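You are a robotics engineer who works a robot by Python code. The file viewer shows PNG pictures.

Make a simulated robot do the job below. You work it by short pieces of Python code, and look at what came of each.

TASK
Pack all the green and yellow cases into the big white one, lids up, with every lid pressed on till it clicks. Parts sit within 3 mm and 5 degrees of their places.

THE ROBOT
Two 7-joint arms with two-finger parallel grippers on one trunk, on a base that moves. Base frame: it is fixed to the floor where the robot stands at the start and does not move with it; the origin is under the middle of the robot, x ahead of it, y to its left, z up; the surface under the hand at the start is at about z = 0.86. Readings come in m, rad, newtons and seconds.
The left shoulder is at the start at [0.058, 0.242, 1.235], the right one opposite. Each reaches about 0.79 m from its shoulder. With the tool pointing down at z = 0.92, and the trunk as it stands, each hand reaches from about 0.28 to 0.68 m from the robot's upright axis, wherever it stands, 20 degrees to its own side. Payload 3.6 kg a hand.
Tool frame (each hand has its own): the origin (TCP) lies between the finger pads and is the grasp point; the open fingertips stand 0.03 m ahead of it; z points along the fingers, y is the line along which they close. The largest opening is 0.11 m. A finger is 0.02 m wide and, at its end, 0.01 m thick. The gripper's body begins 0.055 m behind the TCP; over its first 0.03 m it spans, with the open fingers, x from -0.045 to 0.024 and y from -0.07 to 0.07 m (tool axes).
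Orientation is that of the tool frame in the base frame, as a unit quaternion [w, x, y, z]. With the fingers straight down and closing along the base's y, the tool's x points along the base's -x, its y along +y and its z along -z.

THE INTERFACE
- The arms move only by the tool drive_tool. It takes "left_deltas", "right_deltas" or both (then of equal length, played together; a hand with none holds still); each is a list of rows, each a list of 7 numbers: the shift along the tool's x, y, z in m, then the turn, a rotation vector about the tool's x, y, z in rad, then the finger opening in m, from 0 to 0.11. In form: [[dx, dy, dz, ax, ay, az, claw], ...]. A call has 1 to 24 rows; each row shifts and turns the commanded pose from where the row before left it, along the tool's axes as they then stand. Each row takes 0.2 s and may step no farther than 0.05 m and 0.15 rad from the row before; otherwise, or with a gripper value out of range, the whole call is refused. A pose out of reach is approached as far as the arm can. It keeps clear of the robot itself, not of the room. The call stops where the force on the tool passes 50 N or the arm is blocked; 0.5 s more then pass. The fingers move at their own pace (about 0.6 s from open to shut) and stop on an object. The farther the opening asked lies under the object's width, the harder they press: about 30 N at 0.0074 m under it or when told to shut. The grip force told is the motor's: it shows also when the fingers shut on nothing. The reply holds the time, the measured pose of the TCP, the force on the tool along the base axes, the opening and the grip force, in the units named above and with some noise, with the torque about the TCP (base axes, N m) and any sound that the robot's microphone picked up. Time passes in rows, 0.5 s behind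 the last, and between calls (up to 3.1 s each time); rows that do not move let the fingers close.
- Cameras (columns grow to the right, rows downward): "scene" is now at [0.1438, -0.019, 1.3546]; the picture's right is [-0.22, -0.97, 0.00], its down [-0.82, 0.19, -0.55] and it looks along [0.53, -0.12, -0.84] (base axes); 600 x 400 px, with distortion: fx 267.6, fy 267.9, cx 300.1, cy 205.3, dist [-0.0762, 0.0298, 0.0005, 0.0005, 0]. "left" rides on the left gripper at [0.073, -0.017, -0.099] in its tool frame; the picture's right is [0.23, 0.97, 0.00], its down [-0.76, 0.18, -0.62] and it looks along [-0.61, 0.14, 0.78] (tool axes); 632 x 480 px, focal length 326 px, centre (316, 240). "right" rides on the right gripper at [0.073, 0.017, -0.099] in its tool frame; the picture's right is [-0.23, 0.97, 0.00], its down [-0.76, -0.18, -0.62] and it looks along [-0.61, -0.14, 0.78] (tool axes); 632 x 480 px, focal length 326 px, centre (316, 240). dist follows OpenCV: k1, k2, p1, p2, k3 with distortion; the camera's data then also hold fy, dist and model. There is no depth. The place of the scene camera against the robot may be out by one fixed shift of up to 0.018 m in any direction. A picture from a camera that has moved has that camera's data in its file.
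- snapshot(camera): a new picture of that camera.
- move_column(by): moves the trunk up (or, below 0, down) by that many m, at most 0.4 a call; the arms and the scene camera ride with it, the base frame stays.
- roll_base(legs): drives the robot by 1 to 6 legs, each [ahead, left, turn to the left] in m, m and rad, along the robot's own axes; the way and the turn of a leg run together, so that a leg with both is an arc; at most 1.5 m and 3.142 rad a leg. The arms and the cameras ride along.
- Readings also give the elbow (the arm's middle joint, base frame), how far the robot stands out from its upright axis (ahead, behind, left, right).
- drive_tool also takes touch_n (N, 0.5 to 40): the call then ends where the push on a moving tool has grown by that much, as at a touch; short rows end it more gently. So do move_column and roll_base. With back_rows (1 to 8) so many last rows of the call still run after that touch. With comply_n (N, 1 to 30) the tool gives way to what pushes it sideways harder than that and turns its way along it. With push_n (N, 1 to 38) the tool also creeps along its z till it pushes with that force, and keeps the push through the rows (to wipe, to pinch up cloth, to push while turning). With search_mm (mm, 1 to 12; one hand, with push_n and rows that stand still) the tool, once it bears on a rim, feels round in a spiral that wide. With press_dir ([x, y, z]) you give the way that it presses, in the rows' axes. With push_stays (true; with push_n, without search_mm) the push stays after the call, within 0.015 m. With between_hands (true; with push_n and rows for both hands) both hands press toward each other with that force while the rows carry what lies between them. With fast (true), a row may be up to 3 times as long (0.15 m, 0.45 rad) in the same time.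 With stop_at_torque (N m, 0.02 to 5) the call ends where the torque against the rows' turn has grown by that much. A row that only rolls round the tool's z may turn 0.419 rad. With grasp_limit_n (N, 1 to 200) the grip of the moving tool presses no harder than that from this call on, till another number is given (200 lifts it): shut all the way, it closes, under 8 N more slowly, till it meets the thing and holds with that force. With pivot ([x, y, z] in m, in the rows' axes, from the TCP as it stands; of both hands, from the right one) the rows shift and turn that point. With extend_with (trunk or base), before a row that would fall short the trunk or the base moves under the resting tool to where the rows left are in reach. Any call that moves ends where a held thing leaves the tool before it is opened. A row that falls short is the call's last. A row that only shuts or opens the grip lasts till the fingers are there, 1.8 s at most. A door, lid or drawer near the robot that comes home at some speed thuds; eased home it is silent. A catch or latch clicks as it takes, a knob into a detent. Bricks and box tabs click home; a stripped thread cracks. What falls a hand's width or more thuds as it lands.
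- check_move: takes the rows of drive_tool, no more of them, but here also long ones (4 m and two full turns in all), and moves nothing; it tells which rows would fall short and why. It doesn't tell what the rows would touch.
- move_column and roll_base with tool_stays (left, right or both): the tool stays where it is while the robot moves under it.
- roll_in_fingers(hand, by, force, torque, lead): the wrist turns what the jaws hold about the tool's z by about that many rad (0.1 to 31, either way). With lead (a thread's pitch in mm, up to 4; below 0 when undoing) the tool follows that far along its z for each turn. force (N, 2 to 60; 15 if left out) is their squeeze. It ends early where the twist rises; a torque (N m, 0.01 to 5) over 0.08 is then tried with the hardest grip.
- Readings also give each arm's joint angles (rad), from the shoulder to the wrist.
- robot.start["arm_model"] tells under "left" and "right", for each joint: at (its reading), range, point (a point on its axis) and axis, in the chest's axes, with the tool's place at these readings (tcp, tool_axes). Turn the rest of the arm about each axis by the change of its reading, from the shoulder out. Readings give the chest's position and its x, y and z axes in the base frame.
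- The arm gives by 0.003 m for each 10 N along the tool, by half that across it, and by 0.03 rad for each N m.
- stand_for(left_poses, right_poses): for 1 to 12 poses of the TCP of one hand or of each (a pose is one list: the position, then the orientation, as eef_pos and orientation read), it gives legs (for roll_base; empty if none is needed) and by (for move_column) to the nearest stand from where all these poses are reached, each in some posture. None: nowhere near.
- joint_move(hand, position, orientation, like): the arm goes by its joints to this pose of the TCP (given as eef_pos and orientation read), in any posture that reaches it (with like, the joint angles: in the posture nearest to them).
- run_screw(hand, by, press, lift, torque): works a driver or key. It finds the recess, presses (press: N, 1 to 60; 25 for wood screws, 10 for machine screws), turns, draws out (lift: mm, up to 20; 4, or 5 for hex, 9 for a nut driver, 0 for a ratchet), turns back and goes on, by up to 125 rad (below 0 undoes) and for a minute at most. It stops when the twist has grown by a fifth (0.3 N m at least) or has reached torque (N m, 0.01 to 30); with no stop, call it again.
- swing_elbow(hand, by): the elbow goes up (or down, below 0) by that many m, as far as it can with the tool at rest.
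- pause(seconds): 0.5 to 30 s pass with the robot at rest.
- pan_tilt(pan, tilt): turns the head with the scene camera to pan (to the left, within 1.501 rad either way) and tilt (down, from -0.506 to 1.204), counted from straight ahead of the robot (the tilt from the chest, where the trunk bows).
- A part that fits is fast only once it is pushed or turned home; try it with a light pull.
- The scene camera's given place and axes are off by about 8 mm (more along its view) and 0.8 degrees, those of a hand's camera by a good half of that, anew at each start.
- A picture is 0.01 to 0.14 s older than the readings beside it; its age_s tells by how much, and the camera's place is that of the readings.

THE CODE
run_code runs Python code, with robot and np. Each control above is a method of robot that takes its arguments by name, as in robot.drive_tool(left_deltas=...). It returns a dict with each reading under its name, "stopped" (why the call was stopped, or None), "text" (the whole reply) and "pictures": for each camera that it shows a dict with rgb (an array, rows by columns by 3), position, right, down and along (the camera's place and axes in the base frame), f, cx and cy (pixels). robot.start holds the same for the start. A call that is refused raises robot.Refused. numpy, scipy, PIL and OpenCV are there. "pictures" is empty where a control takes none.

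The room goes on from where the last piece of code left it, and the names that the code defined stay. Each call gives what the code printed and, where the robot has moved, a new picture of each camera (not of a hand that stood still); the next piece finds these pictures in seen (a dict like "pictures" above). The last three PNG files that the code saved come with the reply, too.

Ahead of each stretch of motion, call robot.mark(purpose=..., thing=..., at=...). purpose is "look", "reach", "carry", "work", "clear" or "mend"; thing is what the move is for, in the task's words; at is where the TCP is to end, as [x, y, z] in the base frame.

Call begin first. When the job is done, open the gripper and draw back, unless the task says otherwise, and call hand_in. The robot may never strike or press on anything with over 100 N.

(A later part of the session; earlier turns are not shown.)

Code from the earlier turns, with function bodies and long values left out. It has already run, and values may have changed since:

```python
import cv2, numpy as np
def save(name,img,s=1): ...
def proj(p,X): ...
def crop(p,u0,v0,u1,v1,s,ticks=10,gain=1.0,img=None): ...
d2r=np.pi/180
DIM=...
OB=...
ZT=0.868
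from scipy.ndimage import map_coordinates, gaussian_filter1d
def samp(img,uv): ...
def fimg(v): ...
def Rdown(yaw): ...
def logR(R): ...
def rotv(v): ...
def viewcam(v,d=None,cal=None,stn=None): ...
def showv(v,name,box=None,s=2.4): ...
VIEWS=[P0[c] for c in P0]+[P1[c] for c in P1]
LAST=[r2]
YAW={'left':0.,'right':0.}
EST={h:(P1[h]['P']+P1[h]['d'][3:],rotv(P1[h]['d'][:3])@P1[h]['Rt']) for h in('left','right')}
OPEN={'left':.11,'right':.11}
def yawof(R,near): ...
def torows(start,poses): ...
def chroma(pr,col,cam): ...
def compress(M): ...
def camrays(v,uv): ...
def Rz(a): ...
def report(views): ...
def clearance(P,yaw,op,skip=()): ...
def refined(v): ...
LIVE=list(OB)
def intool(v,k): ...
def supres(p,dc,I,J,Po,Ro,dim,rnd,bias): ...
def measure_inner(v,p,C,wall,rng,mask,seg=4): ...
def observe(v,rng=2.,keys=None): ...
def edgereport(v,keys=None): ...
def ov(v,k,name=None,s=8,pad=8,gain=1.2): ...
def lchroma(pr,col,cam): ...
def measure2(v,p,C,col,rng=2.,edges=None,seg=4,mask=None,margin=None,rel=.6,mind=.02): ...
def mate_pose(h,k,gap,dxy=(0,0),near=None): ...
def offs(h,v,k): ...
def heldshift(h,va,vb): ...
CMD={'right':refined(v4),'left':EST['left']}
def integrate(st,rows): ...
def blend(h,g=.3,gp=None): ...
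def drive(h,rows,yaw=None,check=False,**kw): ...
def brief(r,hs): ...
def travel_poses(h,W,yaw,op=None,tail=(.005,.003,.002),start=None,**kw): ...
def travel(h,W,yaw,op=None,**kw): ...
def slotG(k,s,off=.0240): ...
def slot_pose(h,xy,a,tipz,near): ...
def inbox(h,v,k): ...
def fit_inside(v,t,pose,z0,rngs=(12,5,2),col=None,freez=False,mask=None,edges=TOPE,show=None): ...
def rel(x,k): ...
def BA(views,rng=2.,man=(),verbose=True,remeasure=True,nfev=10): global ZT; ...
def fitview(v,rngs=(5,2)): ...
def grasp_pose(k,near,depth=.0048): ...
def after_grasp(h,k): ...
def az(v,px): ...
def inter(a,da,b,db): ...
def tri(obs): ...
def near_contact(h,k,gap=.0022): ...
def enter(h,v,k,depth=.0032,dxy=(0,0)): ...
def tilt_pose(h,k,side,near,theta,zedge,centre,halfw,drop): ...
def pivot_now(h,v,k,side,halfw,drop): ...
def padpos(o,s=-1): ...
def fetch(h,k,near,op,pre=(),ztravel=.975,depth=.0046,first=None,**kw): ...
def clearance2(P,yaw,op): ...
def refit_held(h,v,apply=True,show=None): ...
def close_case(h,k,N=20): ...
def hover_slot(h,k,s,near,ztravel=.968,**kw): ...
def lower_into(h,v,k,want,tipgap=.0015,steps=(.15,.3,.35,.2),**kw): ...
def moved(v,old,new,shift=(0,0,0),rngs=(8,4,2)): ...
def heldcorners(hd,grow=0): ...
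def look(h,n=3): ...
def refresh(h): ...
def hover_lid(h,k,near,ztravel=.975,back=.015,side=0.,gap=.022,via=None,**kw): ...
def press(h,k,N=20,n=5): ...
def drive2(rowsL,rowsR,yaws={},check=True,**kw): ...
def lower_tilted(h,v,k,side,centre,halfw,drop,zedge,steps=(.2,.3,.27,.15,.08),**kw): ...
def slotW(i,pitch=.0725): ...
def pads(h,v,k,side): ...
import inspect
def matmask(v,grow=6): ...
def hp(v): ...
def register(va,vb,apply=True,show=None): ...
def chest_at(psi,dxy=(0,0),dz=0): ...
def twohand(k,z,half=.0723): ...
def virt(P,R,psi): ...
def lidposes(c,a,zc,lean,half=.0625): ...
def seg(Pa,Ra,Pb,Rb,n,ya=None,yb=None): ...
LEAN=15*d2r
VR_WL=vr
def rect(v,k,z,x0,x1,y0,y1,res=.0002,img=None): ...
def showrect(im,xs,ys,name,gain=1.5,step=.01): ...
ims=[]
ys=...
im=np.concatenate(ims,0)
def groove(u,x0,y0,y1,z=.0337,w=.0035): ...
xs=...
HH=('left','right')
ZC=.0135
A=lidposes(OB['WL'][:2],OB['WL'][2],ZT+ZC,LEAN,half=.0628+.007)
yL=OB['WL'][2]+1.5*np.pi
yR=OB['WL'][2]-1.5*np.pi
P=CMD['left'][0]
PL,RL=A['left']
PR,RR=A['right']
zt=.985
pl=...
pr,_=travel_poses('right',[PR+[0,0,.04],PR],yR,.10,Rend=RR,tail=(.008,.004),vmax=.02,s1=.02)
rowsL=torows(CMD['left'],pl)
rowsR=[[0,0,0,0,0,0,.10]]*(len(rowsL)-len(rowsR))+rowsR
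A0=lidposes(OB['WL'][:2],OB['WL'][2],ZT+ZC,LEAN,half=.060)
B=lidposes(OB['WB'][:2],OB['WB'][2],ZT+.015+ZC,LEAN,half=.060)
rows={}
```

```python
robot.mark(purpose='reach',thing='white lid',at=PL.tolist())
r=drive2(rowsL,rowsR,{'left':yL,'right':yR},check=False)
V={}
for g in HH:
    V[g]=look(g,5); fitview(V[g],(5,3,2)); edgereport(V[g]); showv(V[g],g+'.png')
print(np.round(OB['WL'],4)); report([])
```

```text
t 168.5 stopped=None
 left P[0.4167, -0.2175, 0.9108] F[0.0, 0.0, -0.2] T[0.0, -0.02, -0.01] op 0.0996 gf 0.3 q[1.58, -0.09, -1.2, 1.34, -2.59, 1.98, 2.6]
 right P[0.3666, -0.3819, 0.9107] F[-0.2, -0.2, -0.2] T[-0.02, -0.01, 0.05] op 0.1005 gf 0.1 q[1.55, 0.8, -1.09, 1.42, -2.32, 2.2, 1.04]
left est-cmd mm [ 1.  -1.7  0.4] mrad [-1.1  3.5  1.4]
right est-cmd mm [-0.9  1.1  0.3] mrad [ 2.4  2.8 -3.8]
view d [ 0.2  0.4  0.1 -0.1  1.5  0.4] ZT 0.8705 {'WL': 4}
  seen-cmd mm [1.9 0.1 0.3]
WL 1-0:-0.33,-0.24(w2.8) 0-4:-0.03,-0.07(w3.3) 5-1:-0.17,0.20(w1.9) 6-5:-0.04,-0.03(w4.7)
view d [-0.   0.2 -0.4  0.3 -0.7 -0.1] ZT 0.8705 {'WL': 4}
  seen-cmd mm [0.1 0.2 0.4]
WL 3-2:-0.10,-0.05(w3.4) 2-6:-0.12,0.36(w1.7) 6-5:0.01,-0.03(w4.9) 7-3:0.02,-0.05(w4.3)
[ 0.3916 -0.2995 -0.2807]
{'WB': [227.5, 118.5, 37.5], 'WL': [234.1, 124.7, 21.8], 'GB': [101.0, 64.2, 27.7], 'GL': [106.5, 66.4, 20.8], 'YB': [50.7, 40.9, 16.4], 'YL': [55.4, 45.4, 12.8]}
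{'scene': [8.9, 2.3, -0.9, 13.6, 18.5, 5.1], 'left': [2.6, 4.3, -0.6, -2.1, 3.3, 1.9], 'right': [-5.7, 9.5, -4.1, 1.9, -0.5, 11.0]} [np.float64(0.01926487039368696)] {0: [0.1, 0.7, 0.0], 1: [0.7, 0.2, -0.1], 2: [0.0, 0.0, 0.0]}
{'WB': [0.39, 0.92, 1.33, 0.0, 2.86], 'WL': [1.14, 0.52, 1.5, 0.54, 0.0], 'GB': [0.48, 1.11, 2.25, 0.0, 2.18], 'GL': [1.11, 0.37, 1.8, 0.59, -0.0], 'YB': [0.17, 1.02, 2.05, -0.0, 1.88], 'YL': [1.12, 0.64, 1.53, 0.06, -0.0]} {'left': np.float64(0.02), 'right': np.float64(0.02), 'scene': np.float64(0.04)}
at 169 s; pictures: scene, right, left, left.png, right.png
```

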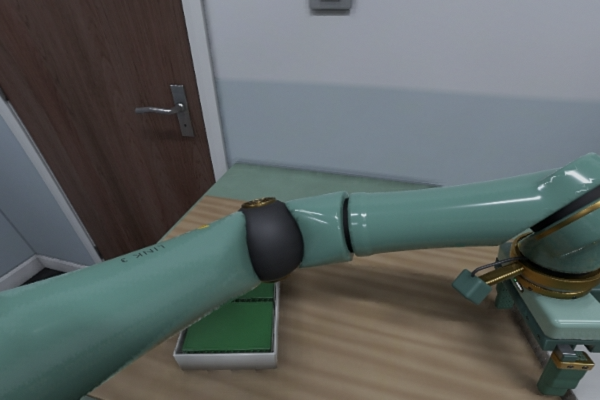

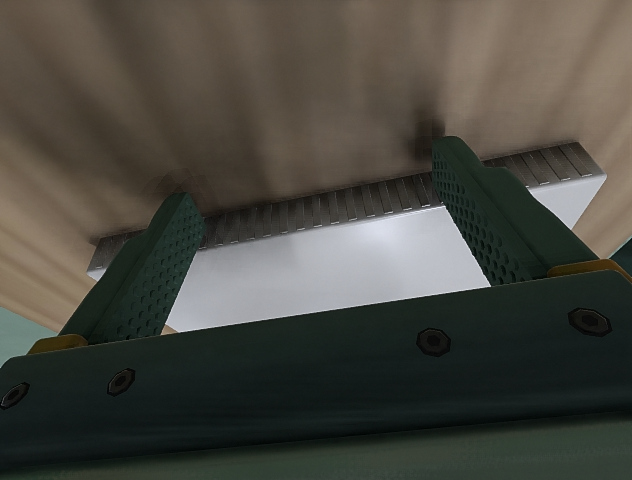

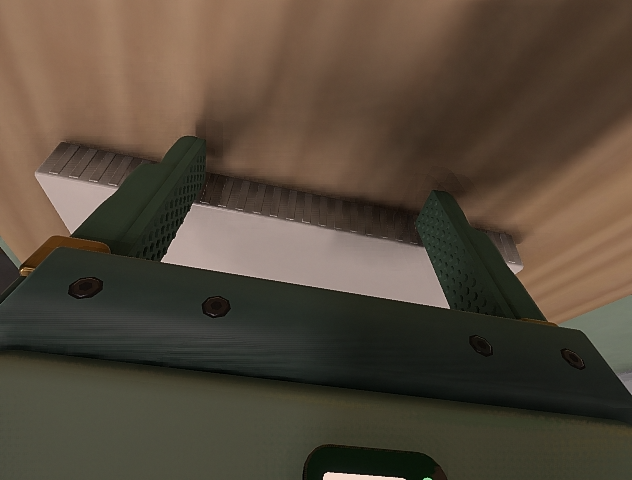

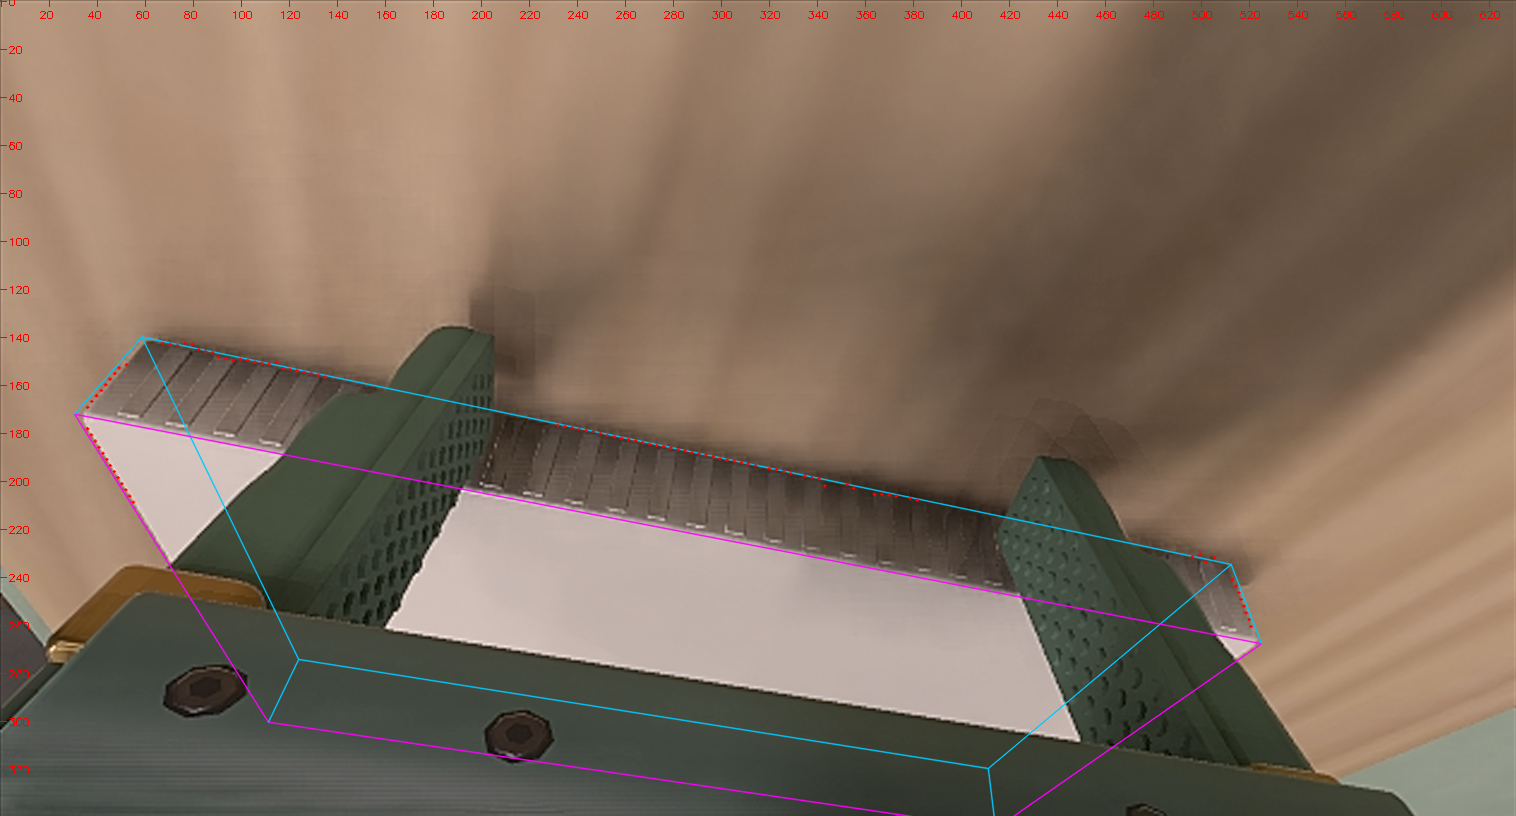

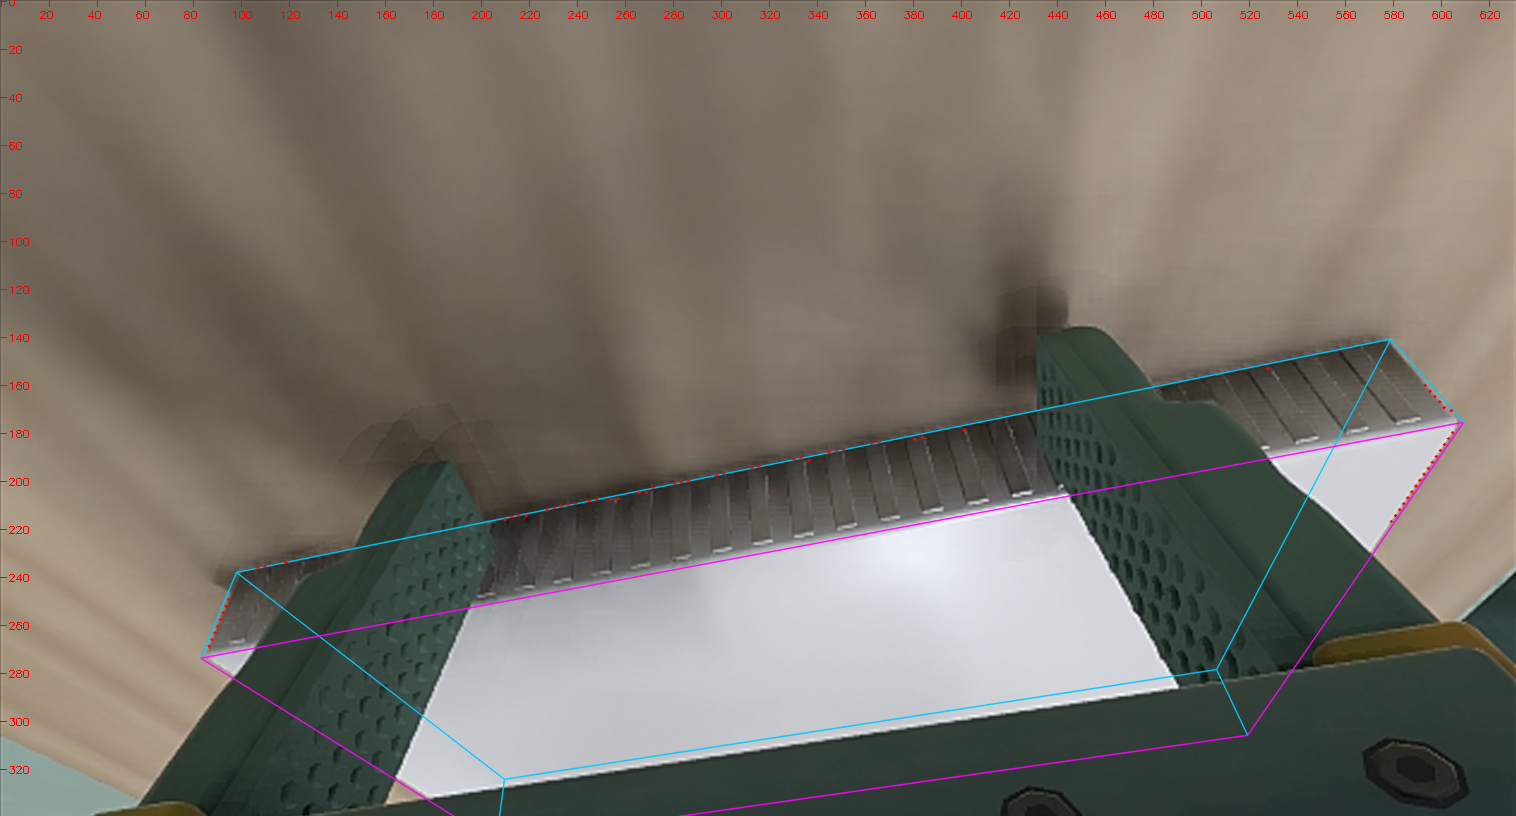

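```python
def tips(g,PR_,pose,z0=None):
    P,R=PR_; Q=Rz(pose[2])[0]; c=np.r_[pose[:2],ZT if z0 is None else z0]
    return np.array([Q.T@(P+R@[-.0098,s*.054,.03]-c) for s in(-1,1)])
for g in HH: print(g,np.round(tips(g,refined(V[g]),OB['WL'])*1000,1).tolist(), np.round(logR(A[g][1]@refined(V[g])[1].T)*1000,1))
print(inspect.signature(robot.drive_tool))
```

```text
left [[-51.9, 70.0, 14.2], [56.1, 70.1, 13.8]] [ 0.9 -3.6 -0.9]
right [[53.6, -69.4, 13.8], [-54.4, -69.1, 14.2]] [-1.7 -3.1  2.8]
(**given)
at 169 s; pictures: none, as the robot has not moved
```

```python
Q=Rz(OB['WL'][2])[0]
for g in HH: blend(g,.3,1.)
cor={'left':Q@[-.0021,-.0008,0],'right':Q@[.0004,0,0]}
rows={g:[list(CMD[g][1].T@cor[g])+[0,0,0,.10]]+[[0,0,0,0,0,0,.10]]*5 for g in HH}
robot.mark(purpose='reach',thing='white lid',at=(EST['left'][0]-Q@[0,.007,0]).tolist())
r=drive2(rows['left'],rows['right'],check=False,push_n=20,between_hands=True)
V0=dict(V); V={}
for g in HH:
    V[g]=look(g,5); save(g+'.png',V[g]['rgb'][:340],2.2)
print(r['text'])
```

```text
t 169.9 stopped=None
 left P[0.4136, -0.2241, 0.9106] F[6.0, 19.2, 0.2] T[0.53, -0.13, -0.21] op 0.0996 gf 0.1 q[1.6, -0.13, -1.21, 1.28, -2.58, 1.98, 2.58]
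 right P[0.3694, -0.3771, 0.9117] F[-5.9, -19.1, 0.5] T[-0.5, 0.16, 0.21] op 0.1006 gf 0.2 q[1.56, 0.8, -1.09, 1.44, -2.34, 2.2, 1.06]
  >> left_mean force: [5.13, 17.08, -0.11]
  >> right_mean force: [-5.14, -16.92, 0.19]
left est-cmd mm [-2.1 -7.7 -0.3] mrad [23.5 -0.7 -2.2]
right est-cmd mm [1.8 5.5 0.8] mrad [-23.    3.5  -3.5]
t: 169.9
left_eef_pos: [0.4136, -0.2241, 0.9106]
left_orientation: [0.069, 0.794, 0.597, -0.098]
left_contact_force: [6.0, 19.2, 0.2]
left_mean force: [5.13, 17.08, -0.11]
left_wrist_torque: [0.53, -0.13, -0.21]
left_opening: 0.0996
left_finger_force: 0.1
left_joint angles: [1.595, -0.126, -1.213, 1.278, -2.583, 1.984, 2.578]
left_elbow: [0.5011, 0.0898, 1.0205]
right_eef_pos: [0.3694, -0.3771, 0.9117]
right_orientation: [0.096, -0.595, 0.795, 0.071]
right_contact_force: [-5.9, -19.1, 0.5]
right_mean force: [-5.14, -16.92, 0.19]
right_wrist_torque: [-0.5, 0.16, 0.21]
right_opening: 0.1006
right_finger_force: 0.2
right_joint angles: [1.557, 0.801, -1.093, 1.442, -2.339, 2.201, 1.063]
right_elbow: [0.0787, -0.3723, 1.033]
left joints allow a turn about the tool's z of: [5.76, -0.524]
right joints allow a turn about the tool's z of: [2.269, -4.189]
trunk travel left (down, up): [-0.199, 0.564]
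robot x, y, heading: [0.0697, 0.1919, -0.632]
stands out: [0.648, 0.297, 0.301, 0.523]
chest position: [0.1428, 0.1353, 1.0861]
chest axes: [[0.7805, -0.5719, -0.2523], [0.5911, 0.8066, 0.0002], [0.2034, -0.1493, 0.9676]]
head pan, tilt: [0.499, 0.621]
at 170 s; pictures: scene, right, left, left.png, right.png
```

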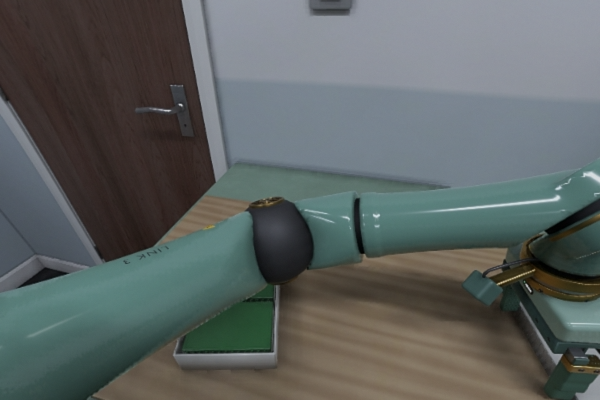

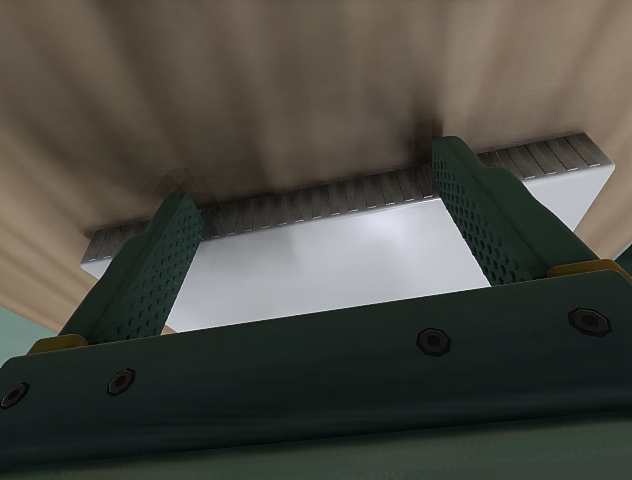

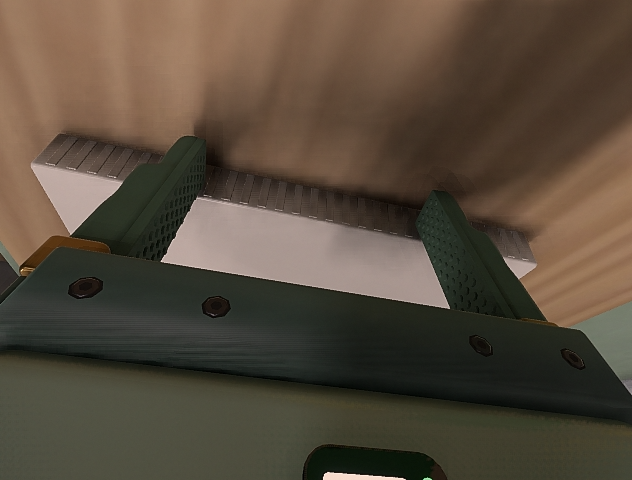

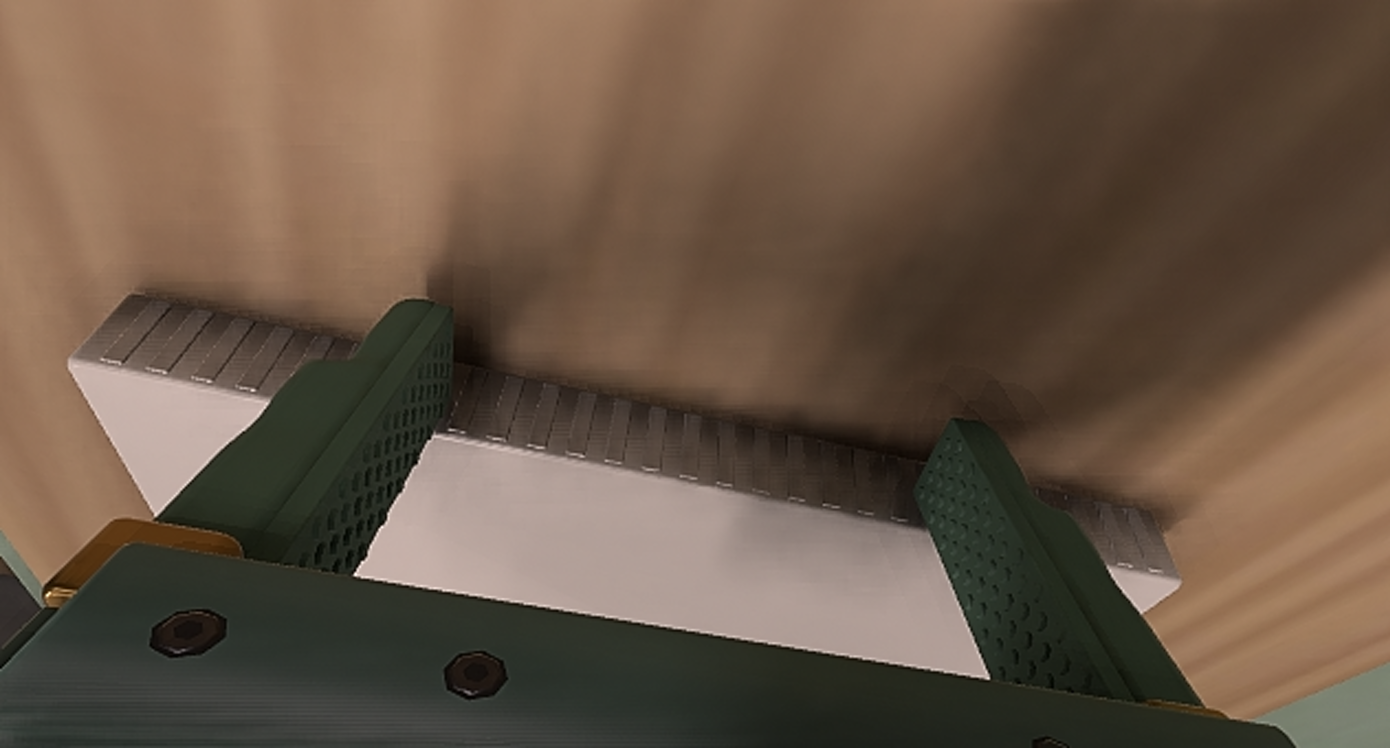

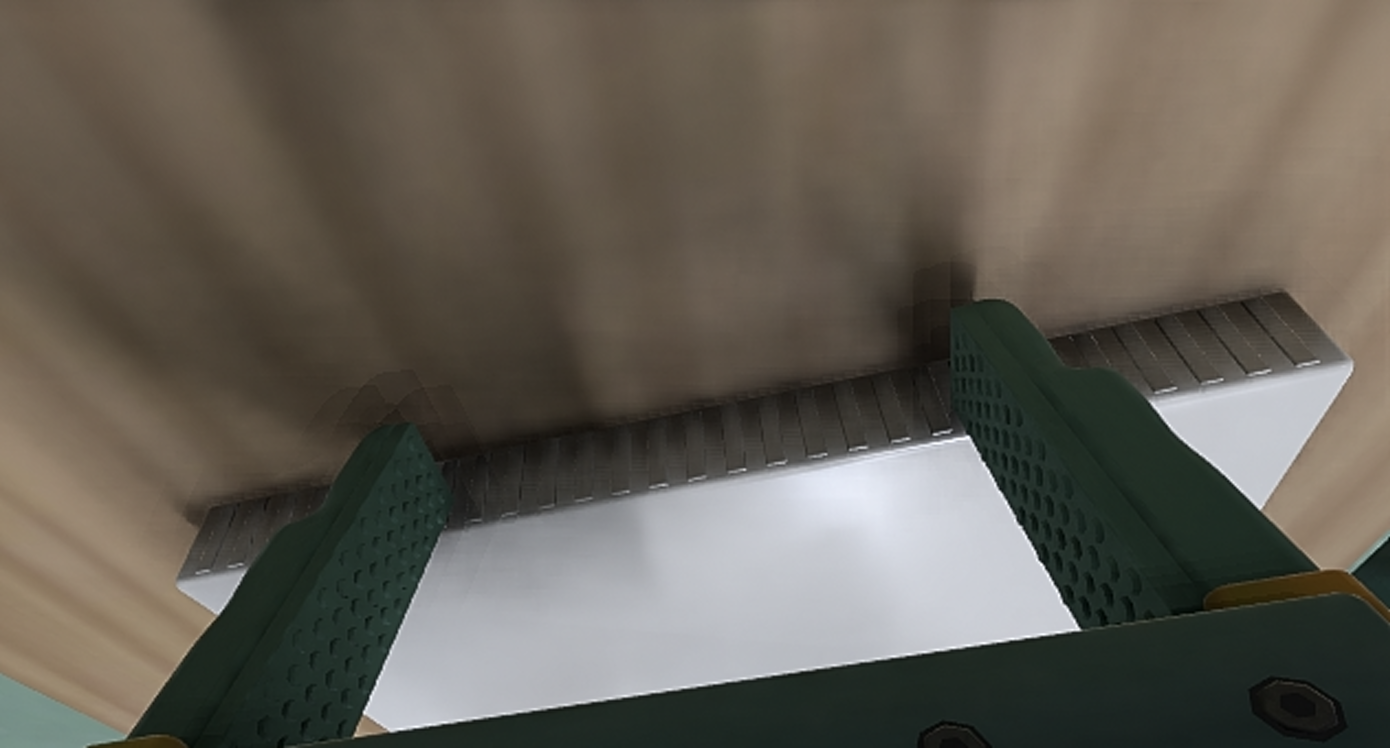

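```python
E_={'left':np.array([23.5,-.7,-2.2])/1000,'right':np.array([-23.,3.5,-3.5])/1000}
RC={g:rotv(-.3*E_[g])@CMD[g][1] for g in HH}
RC['left']=rotv(np.array([0,0,.0015]))@RC['left']; RC['right']=rotv(np.array([-.0023,-.0024,.001]))@RC['right']
OB['WLg']=list(OB['WL']); LIVE.remove('WL')
for g in HH: V[g]['keys']=['WB','WLg']
for rng in(5,3,2):
    for g in HH: fitview(V[g],(rng,))
for g in HH: edgereport(V[g]); showv(V[g],g+'.png'); EST[g]=refined(V[g]); print(g,np.round(tips(g,EST[g],OB['WLg'])*1000,1).tolist())
print(np.round((np.array(OB['WLg'])-OB['WL'])*1000,2))
VG=dict(V)
for g in HH: CMD[g]=(EST[g][0]-np.array(LAST[0][g+'_contact_force'])*.00015,RC[g])
def rigid_rows(lid0,lidposes_):
    "rows for both hands that carry the lid frame (P,R) through the given poses"
    out={}
    for g in HH:
        p=lid0[1].T@(CMD[g][0]-lid0[0]); Rr=lid0[1].T@CMD[g][1]
        out[g]=torows(CMD[g],[(P+R@p,R@Rr,OPEN[g]) for P,R in lidposes_])
    return out
c0=np.r_[OB['WLg'][:2],ZT]; a0=OB['WLg'][2]; c1=np.r_[OB['WB'][:2],ZT+DIM['WB'][2]+.012]; a1=OB['WB'][2]; zc=ZT+DIM['WB'][2]+.027
W=[c0+[0,0,.035],np.r_[c0[:2]+.4*(c1[:2]-c0[:2]),zc],np.r_[c1[:2],zc],c1]
po,_=travel_poses('left',W,a1+1.5*np.pi,start=(c0,Rdown(a0+1.5*np.pi)),s0=.04,s1=.02,rad=.025,vmax=.036,ramp=3,tail=(.003,))
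LP=[(P,Rz(yawof(R,a0+1.5*np.pi)-1.5*np.pi)[0]) for P,R,o in po]
rows=rigid_rows((c0,Rz(a0)[0]),LP); print(len(LP)); print(np.round([p[0] for p in LP],3))
print(robot.check_move(left_deltas=rows['left'],right_deltas=rows['right'])['text'])
```

```text
view d [ 0.1 -0.  -0.   0.   0.  -1.1] ZT 0.8705 {'WLg': 4}
  seen-cmd mm [ 0.4 -0.2 -1.3]
view d [ 0.1  0.2  0.1 -0.2  0.1  0.2] ZT 0.8705 {'WLg': 2}
  seen-cmd mm [-0.5  0.2  0.5]
view d [ 0.1 -0.  -0.2 -0.2  0.1 -0.7] ZT 0.8705 {'WLg': 5}
  seen-cmd mm [ 0.2 -0.1 -0.9]
view d [ 0.  -0.2  0.   0.2 -0.1  0.1] ZT 0.8705 {'WLg': 2}
  seen-cmd mm [-0.   0.   0.3]
view d [ 0.1 -0.  -0.2 -0.2  0.1 -0.7] ZT 0.8705 {'WLg': 5}
  seen-cmd mm [ 0.2 -0.1 -0.9]
view d [ 0.  -0.2  0.   0.2 -0.1  0.1] ZT 0.8705 {'WLg': 2}
  seen-cmd mm [-0.   0.   0.3]
WLg 0-4:0.22,-0.10(w2.9) 6-5:0.05,-0.02(w4.9) 5-1:0.17,-0.26(w1.7) 1-0:-0.04,-0.13(w2.2) 4-7:0.03,-0.01(w3.5)
left [[-53.8, 64.2, 12.8], [54.2, 64.2, 12.1]]
WLg 4-7:-0.01,-0.00(w3.8) 6-5:0.04,-0.04(w5.0)
right [[54.5, -61.8, 14.8], [-53.5, -61.6, 14.7]]
[-0.75 -2.21 -2.3 ]
19
[[ 0.391 -0.302  0.875]
 [ 0.391 -0.301  0.889]
 [ 0.396 -0.287  0.907]
 [ 0.407 -0.257  0.913]
 [ 0.419 -0.223  0.918]
 [ 0.431 -0.19   0.924]
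 [ 0.443 -0.156  0.93 ]
 [ 0.455 -0.122  0.934]
 [ 0.467 -0.089  0.935]
 [ 0.479 -0.055  0.935]
 [ 0.492 -0.021  0.935]
 [ 0.504  0.013  0.935]
 [ 0.516  0.047  0.935]
 [ 0.528  0.081  0.935]
 [ 0.539  0.112  0.935]
 [ 0.547  0.134  0.934]
 [ 0.551  0.146  0.928]
 [ 0.551  0.146  0.923]
 [ 0.551  0.146  0.92 ]]
every row is in reach
at 170 s; pictures: scene, left.png, right.png
```

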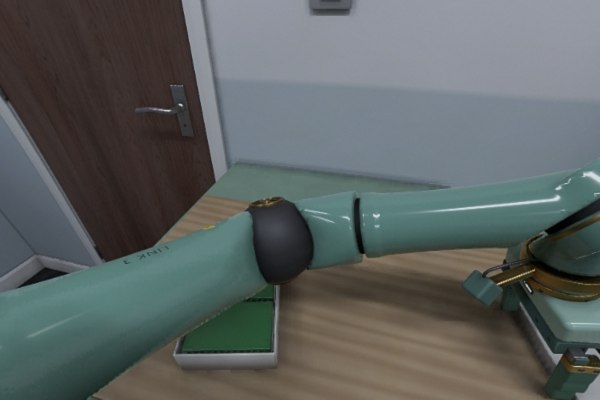

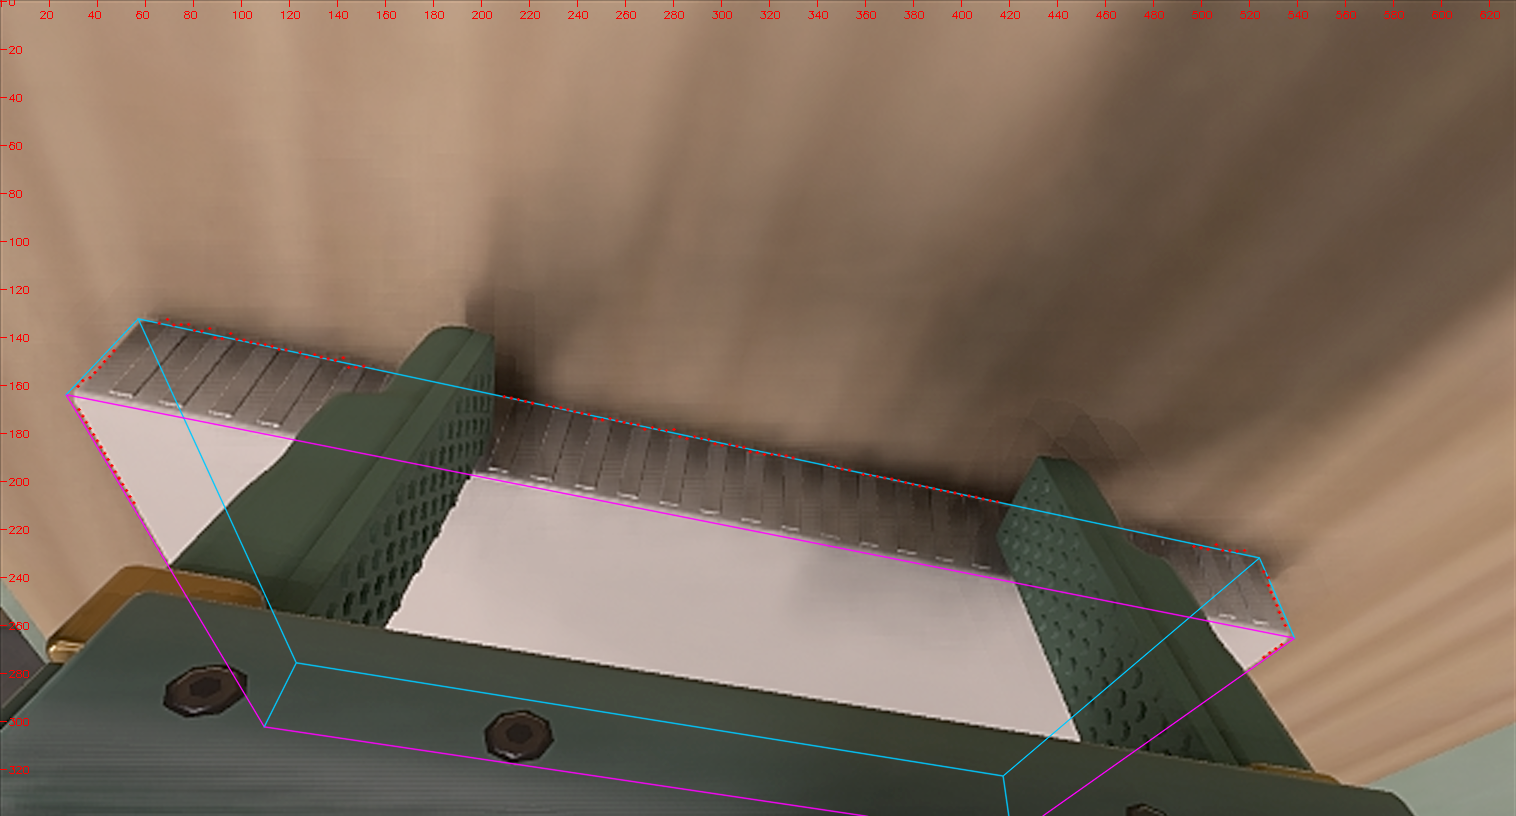

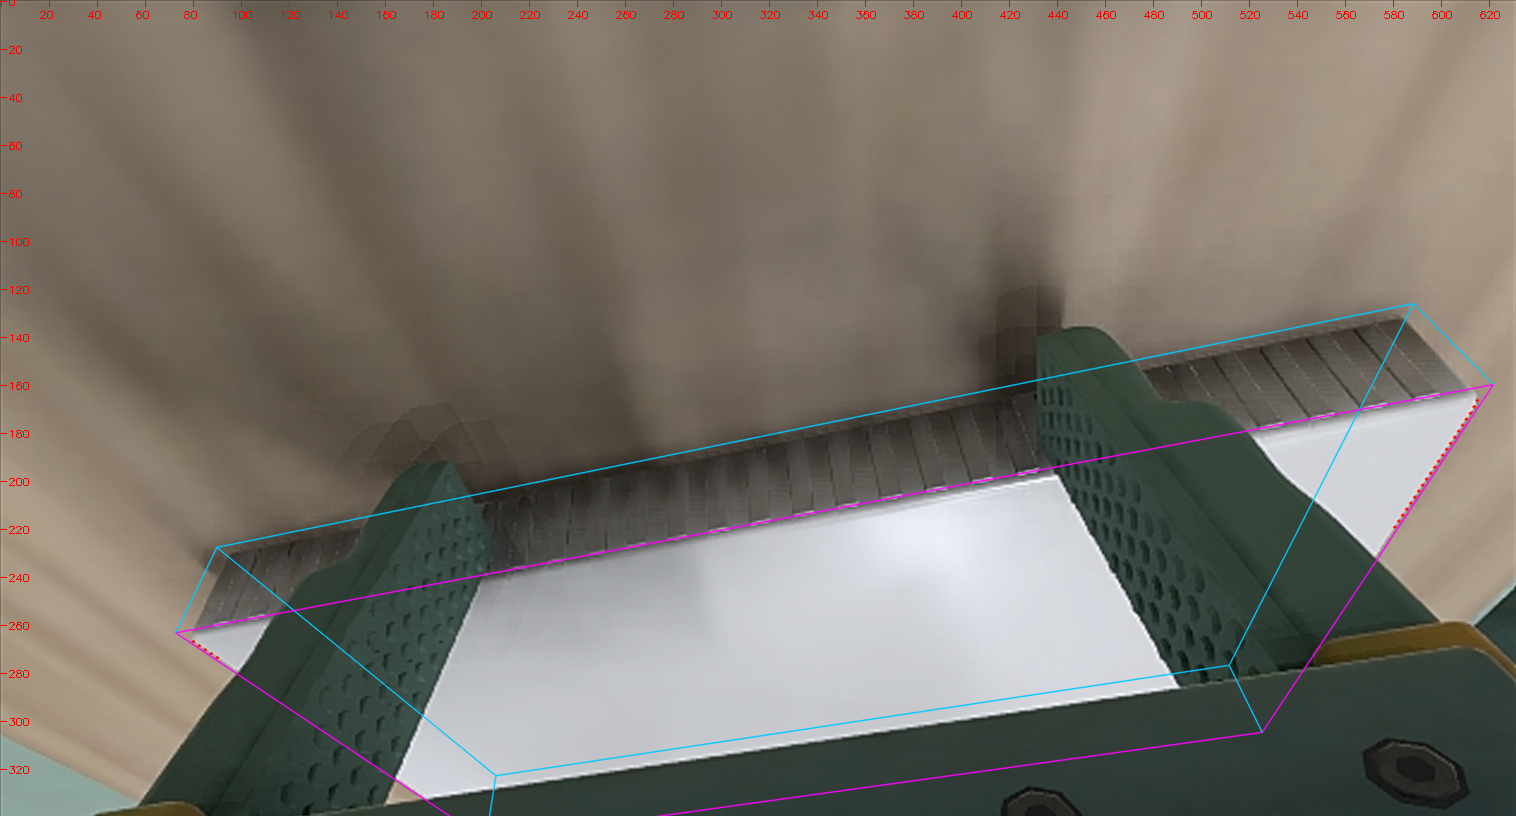

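```python
VIEWS[:]=[u for u in VIEWS if not any(u is w for w in VG.values())]
def line_pts(v,p,A_,B_,rng,pol,mask,step=5,thr=4,first=False,sig=2,ch=None):
    "edge points near the projected segment; pol=+1: brighter toward the lower rows"
    img=fimg(v); H,W_=img.shape[:2]; a,b=proj(p,np.array([A_,B_])); L=np.linalg.norm(b-a); t=(b-a)/L; n=np.array([-t[1],t[0]]); n=n if n[1]>0 else -n
    ds=np.arange(-rng-2,rng+2.01,.25); out=[]
    for s in np.arange(step/2,L-step/2,step):
        pts=a+s*t+ds[:,None]*n
        if pts[:,0].min()<4 or pts[:,0].max()>W_-5 or pts[:,1].min()<3 or pts[:,1].max()>H-5: continue
        if mask[np.round(pts[:,1]).astype(int),np.round(pts[:,0]).astype(int)].any(): continue
        pr=np.mean([samp(img,pts+o*t) for o in np.linspace(-step/2,step/2,6)],0); pr=pr.mean(1) if ch is None else pr@ch
        g=pol*gaussian_filter1d(pr,sig,order=1)*4; k=8+np.argmax(g[8:-8])
        if g[k]<thr or k in(8,len(g)-9): continue
        out.append(np.r_[pts[0]+.25*n*(k+.5*(g[k-1]-g[k+1])/(g[k-1]-2*g[k]+g[k+1])),g[k]])
    return np.array(out).reshape(-1,3)
def line_res(p,A_,B_,pts):
    a,b=proj(p,np.array([A_,B_])); t=(b-a)/np.linalg.norm(b-a); n=np.array([-t[1],t[0]]); n=n if n[1]>0 else -n
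    return (pts[:,:2]-a)@n
SG={'left':1,'right':-1}
def topline(g,P,R,inset=0.):
    L,W_,H=DIM['WL']; return [P+R@[s*(L/2-.004),SG[g]*(W_/2-inset),H] for s in(-1,1)]
for name,u in(('pre L',V0['left']),('pre R',V0['right']),('park R',VR_WL)):
    p=viewcam(u); ab=topline(u['cam'],np.r_[OB['WL'][:2],ZT],Rz(OB['WL'][2])[0]); pts=line_pts(u,p,*ab,5,1,u['mask0']); e=line_res(p,*ab,pts)
    ab2=topline(u['cam'],np.r_[OB['WL'][:2],ZT],Rz(OB['WL'][2])[0],.001); print(name,len(pts),np.round(np.polyfit((pts[:,0]-316)/200,e,1),2),round(e.std(),2),'px/mm',round((e-line_res(p,*ab2,pts)).mean(),2))
save('a.png',np.concatenate([crop(V0['left'],20,130,140,200,8),crop(VG['left'],20,125,140,195,8)],0)); save('b.png',np.concatenate([crop(V0['right'],500,130,620,200,8),crop(VG['right'],500,125,620,195,8)],0))
```

```text
pre L 56 [ 0.56 -1.45] 1.04 px/mm 1.38
pre R 41 [ 0.2  -1.79] 0.81 px/mm 1.44
park R 77 [-0.52 -1.32] 1.02 px/mm 1.44
at 170 s; pictures: a.png, b.png
```

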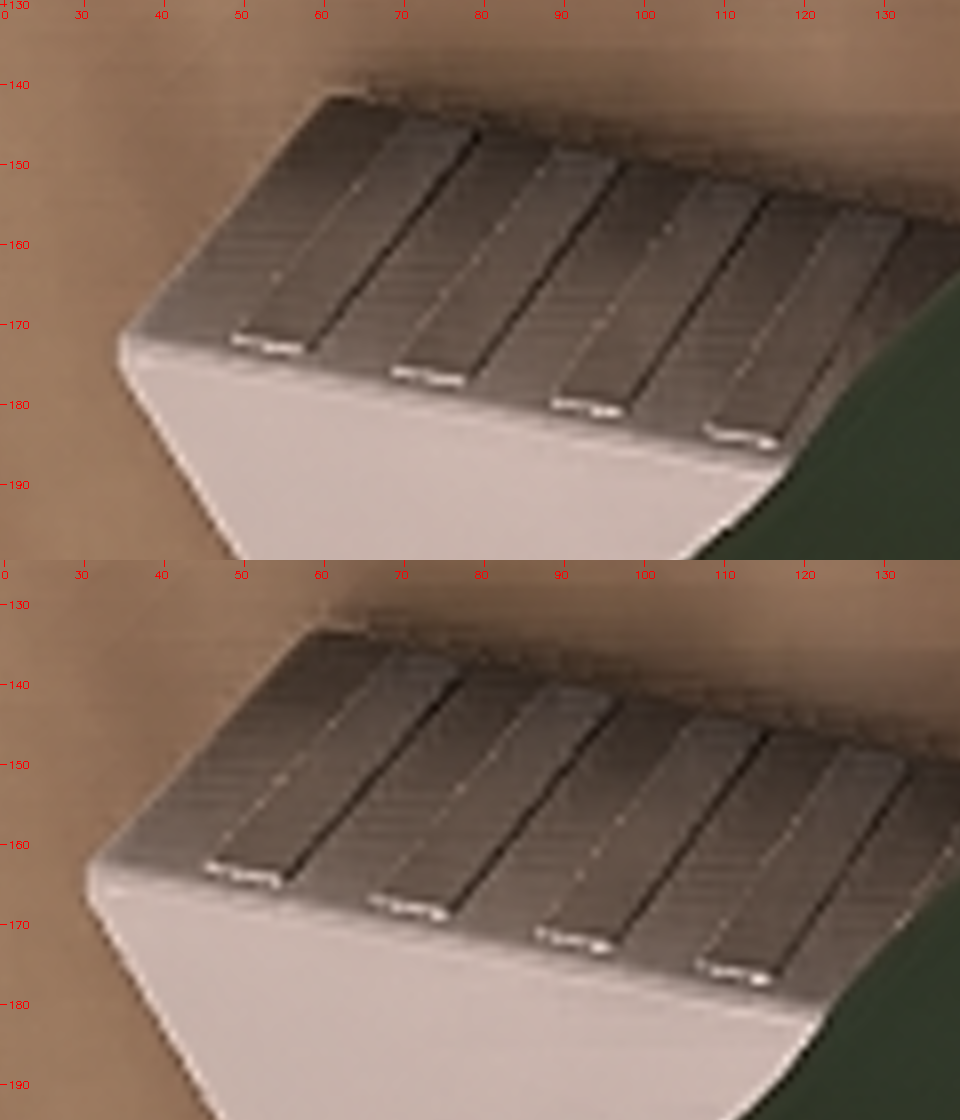

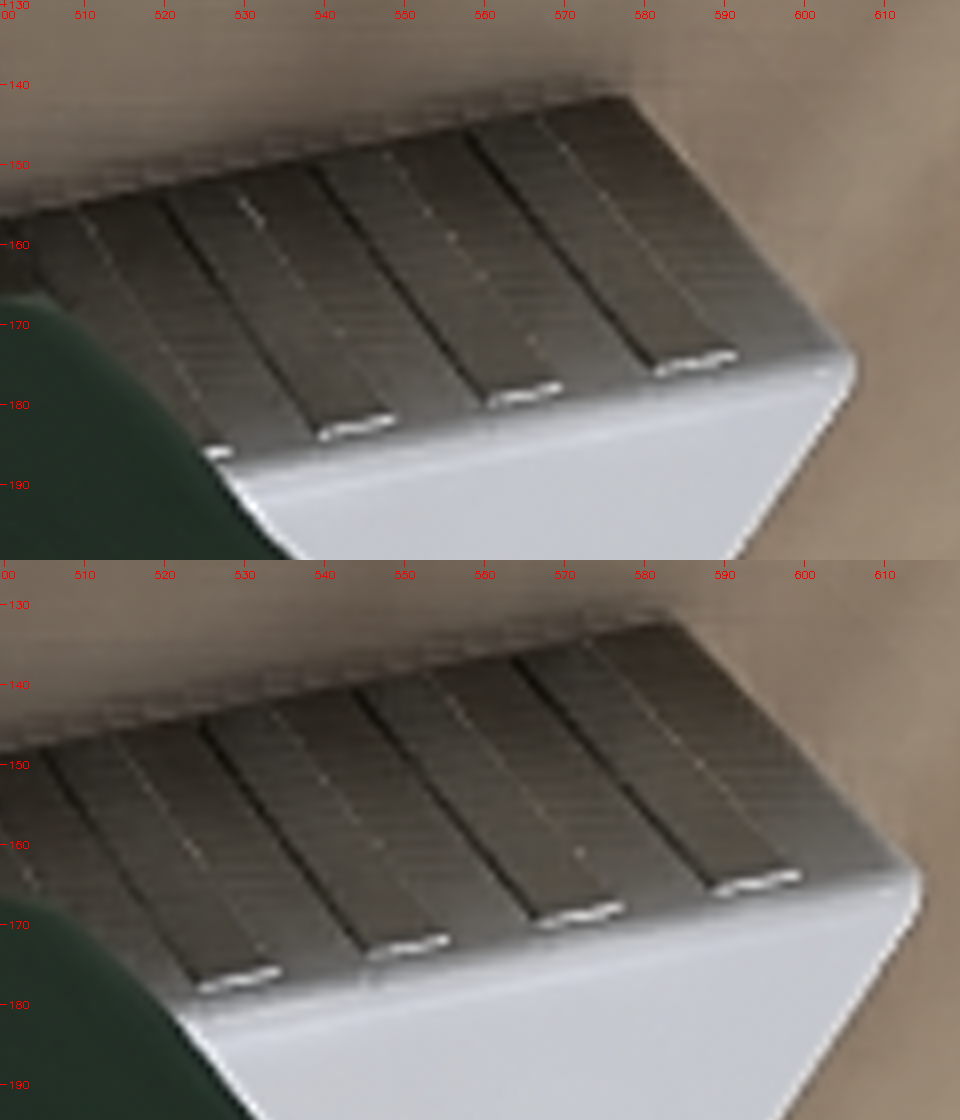

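```python
def siderect(v,p,P,R,y,xs,zs):
    X,Z=np.meshgrid(xs,zs); Wd=np.stack([X,np.full_like(X,y),Z],-1)@R.T+P; uv=proj(p,Wd).astype(np.float32)
    im=cv2.remap(fimg(v).astype(np.float32),uv[...,0],uv[...,1],cv2.INTER_CUBIC); m=cv2.remap(v['mask0'].astype(np.uint8),uv[...,0],uv[...,1],cv2.INTER_NEAREST,borderValue=1)>0
    return im,m,uv
xs=np.arange(-.122,.122,.00016); zs=np.arange(.027,-.004,-.00016); ims=[]
for u in(V0['left'],V0['right'],VR_WL):
    im,m,uv=siderect(u,viewcam(u),np.r_[OB['WL'][:2],ZT],Rz(OB['WL'][2])[0],SG[u['cam']]*.0627,xs,zs); im[m]*=.5; ims.append(im)
showrect(np.concatenate(ims,0),xs,zs,'a.png',1.4)
```

```text
at 170 s; pictures: a.png
```

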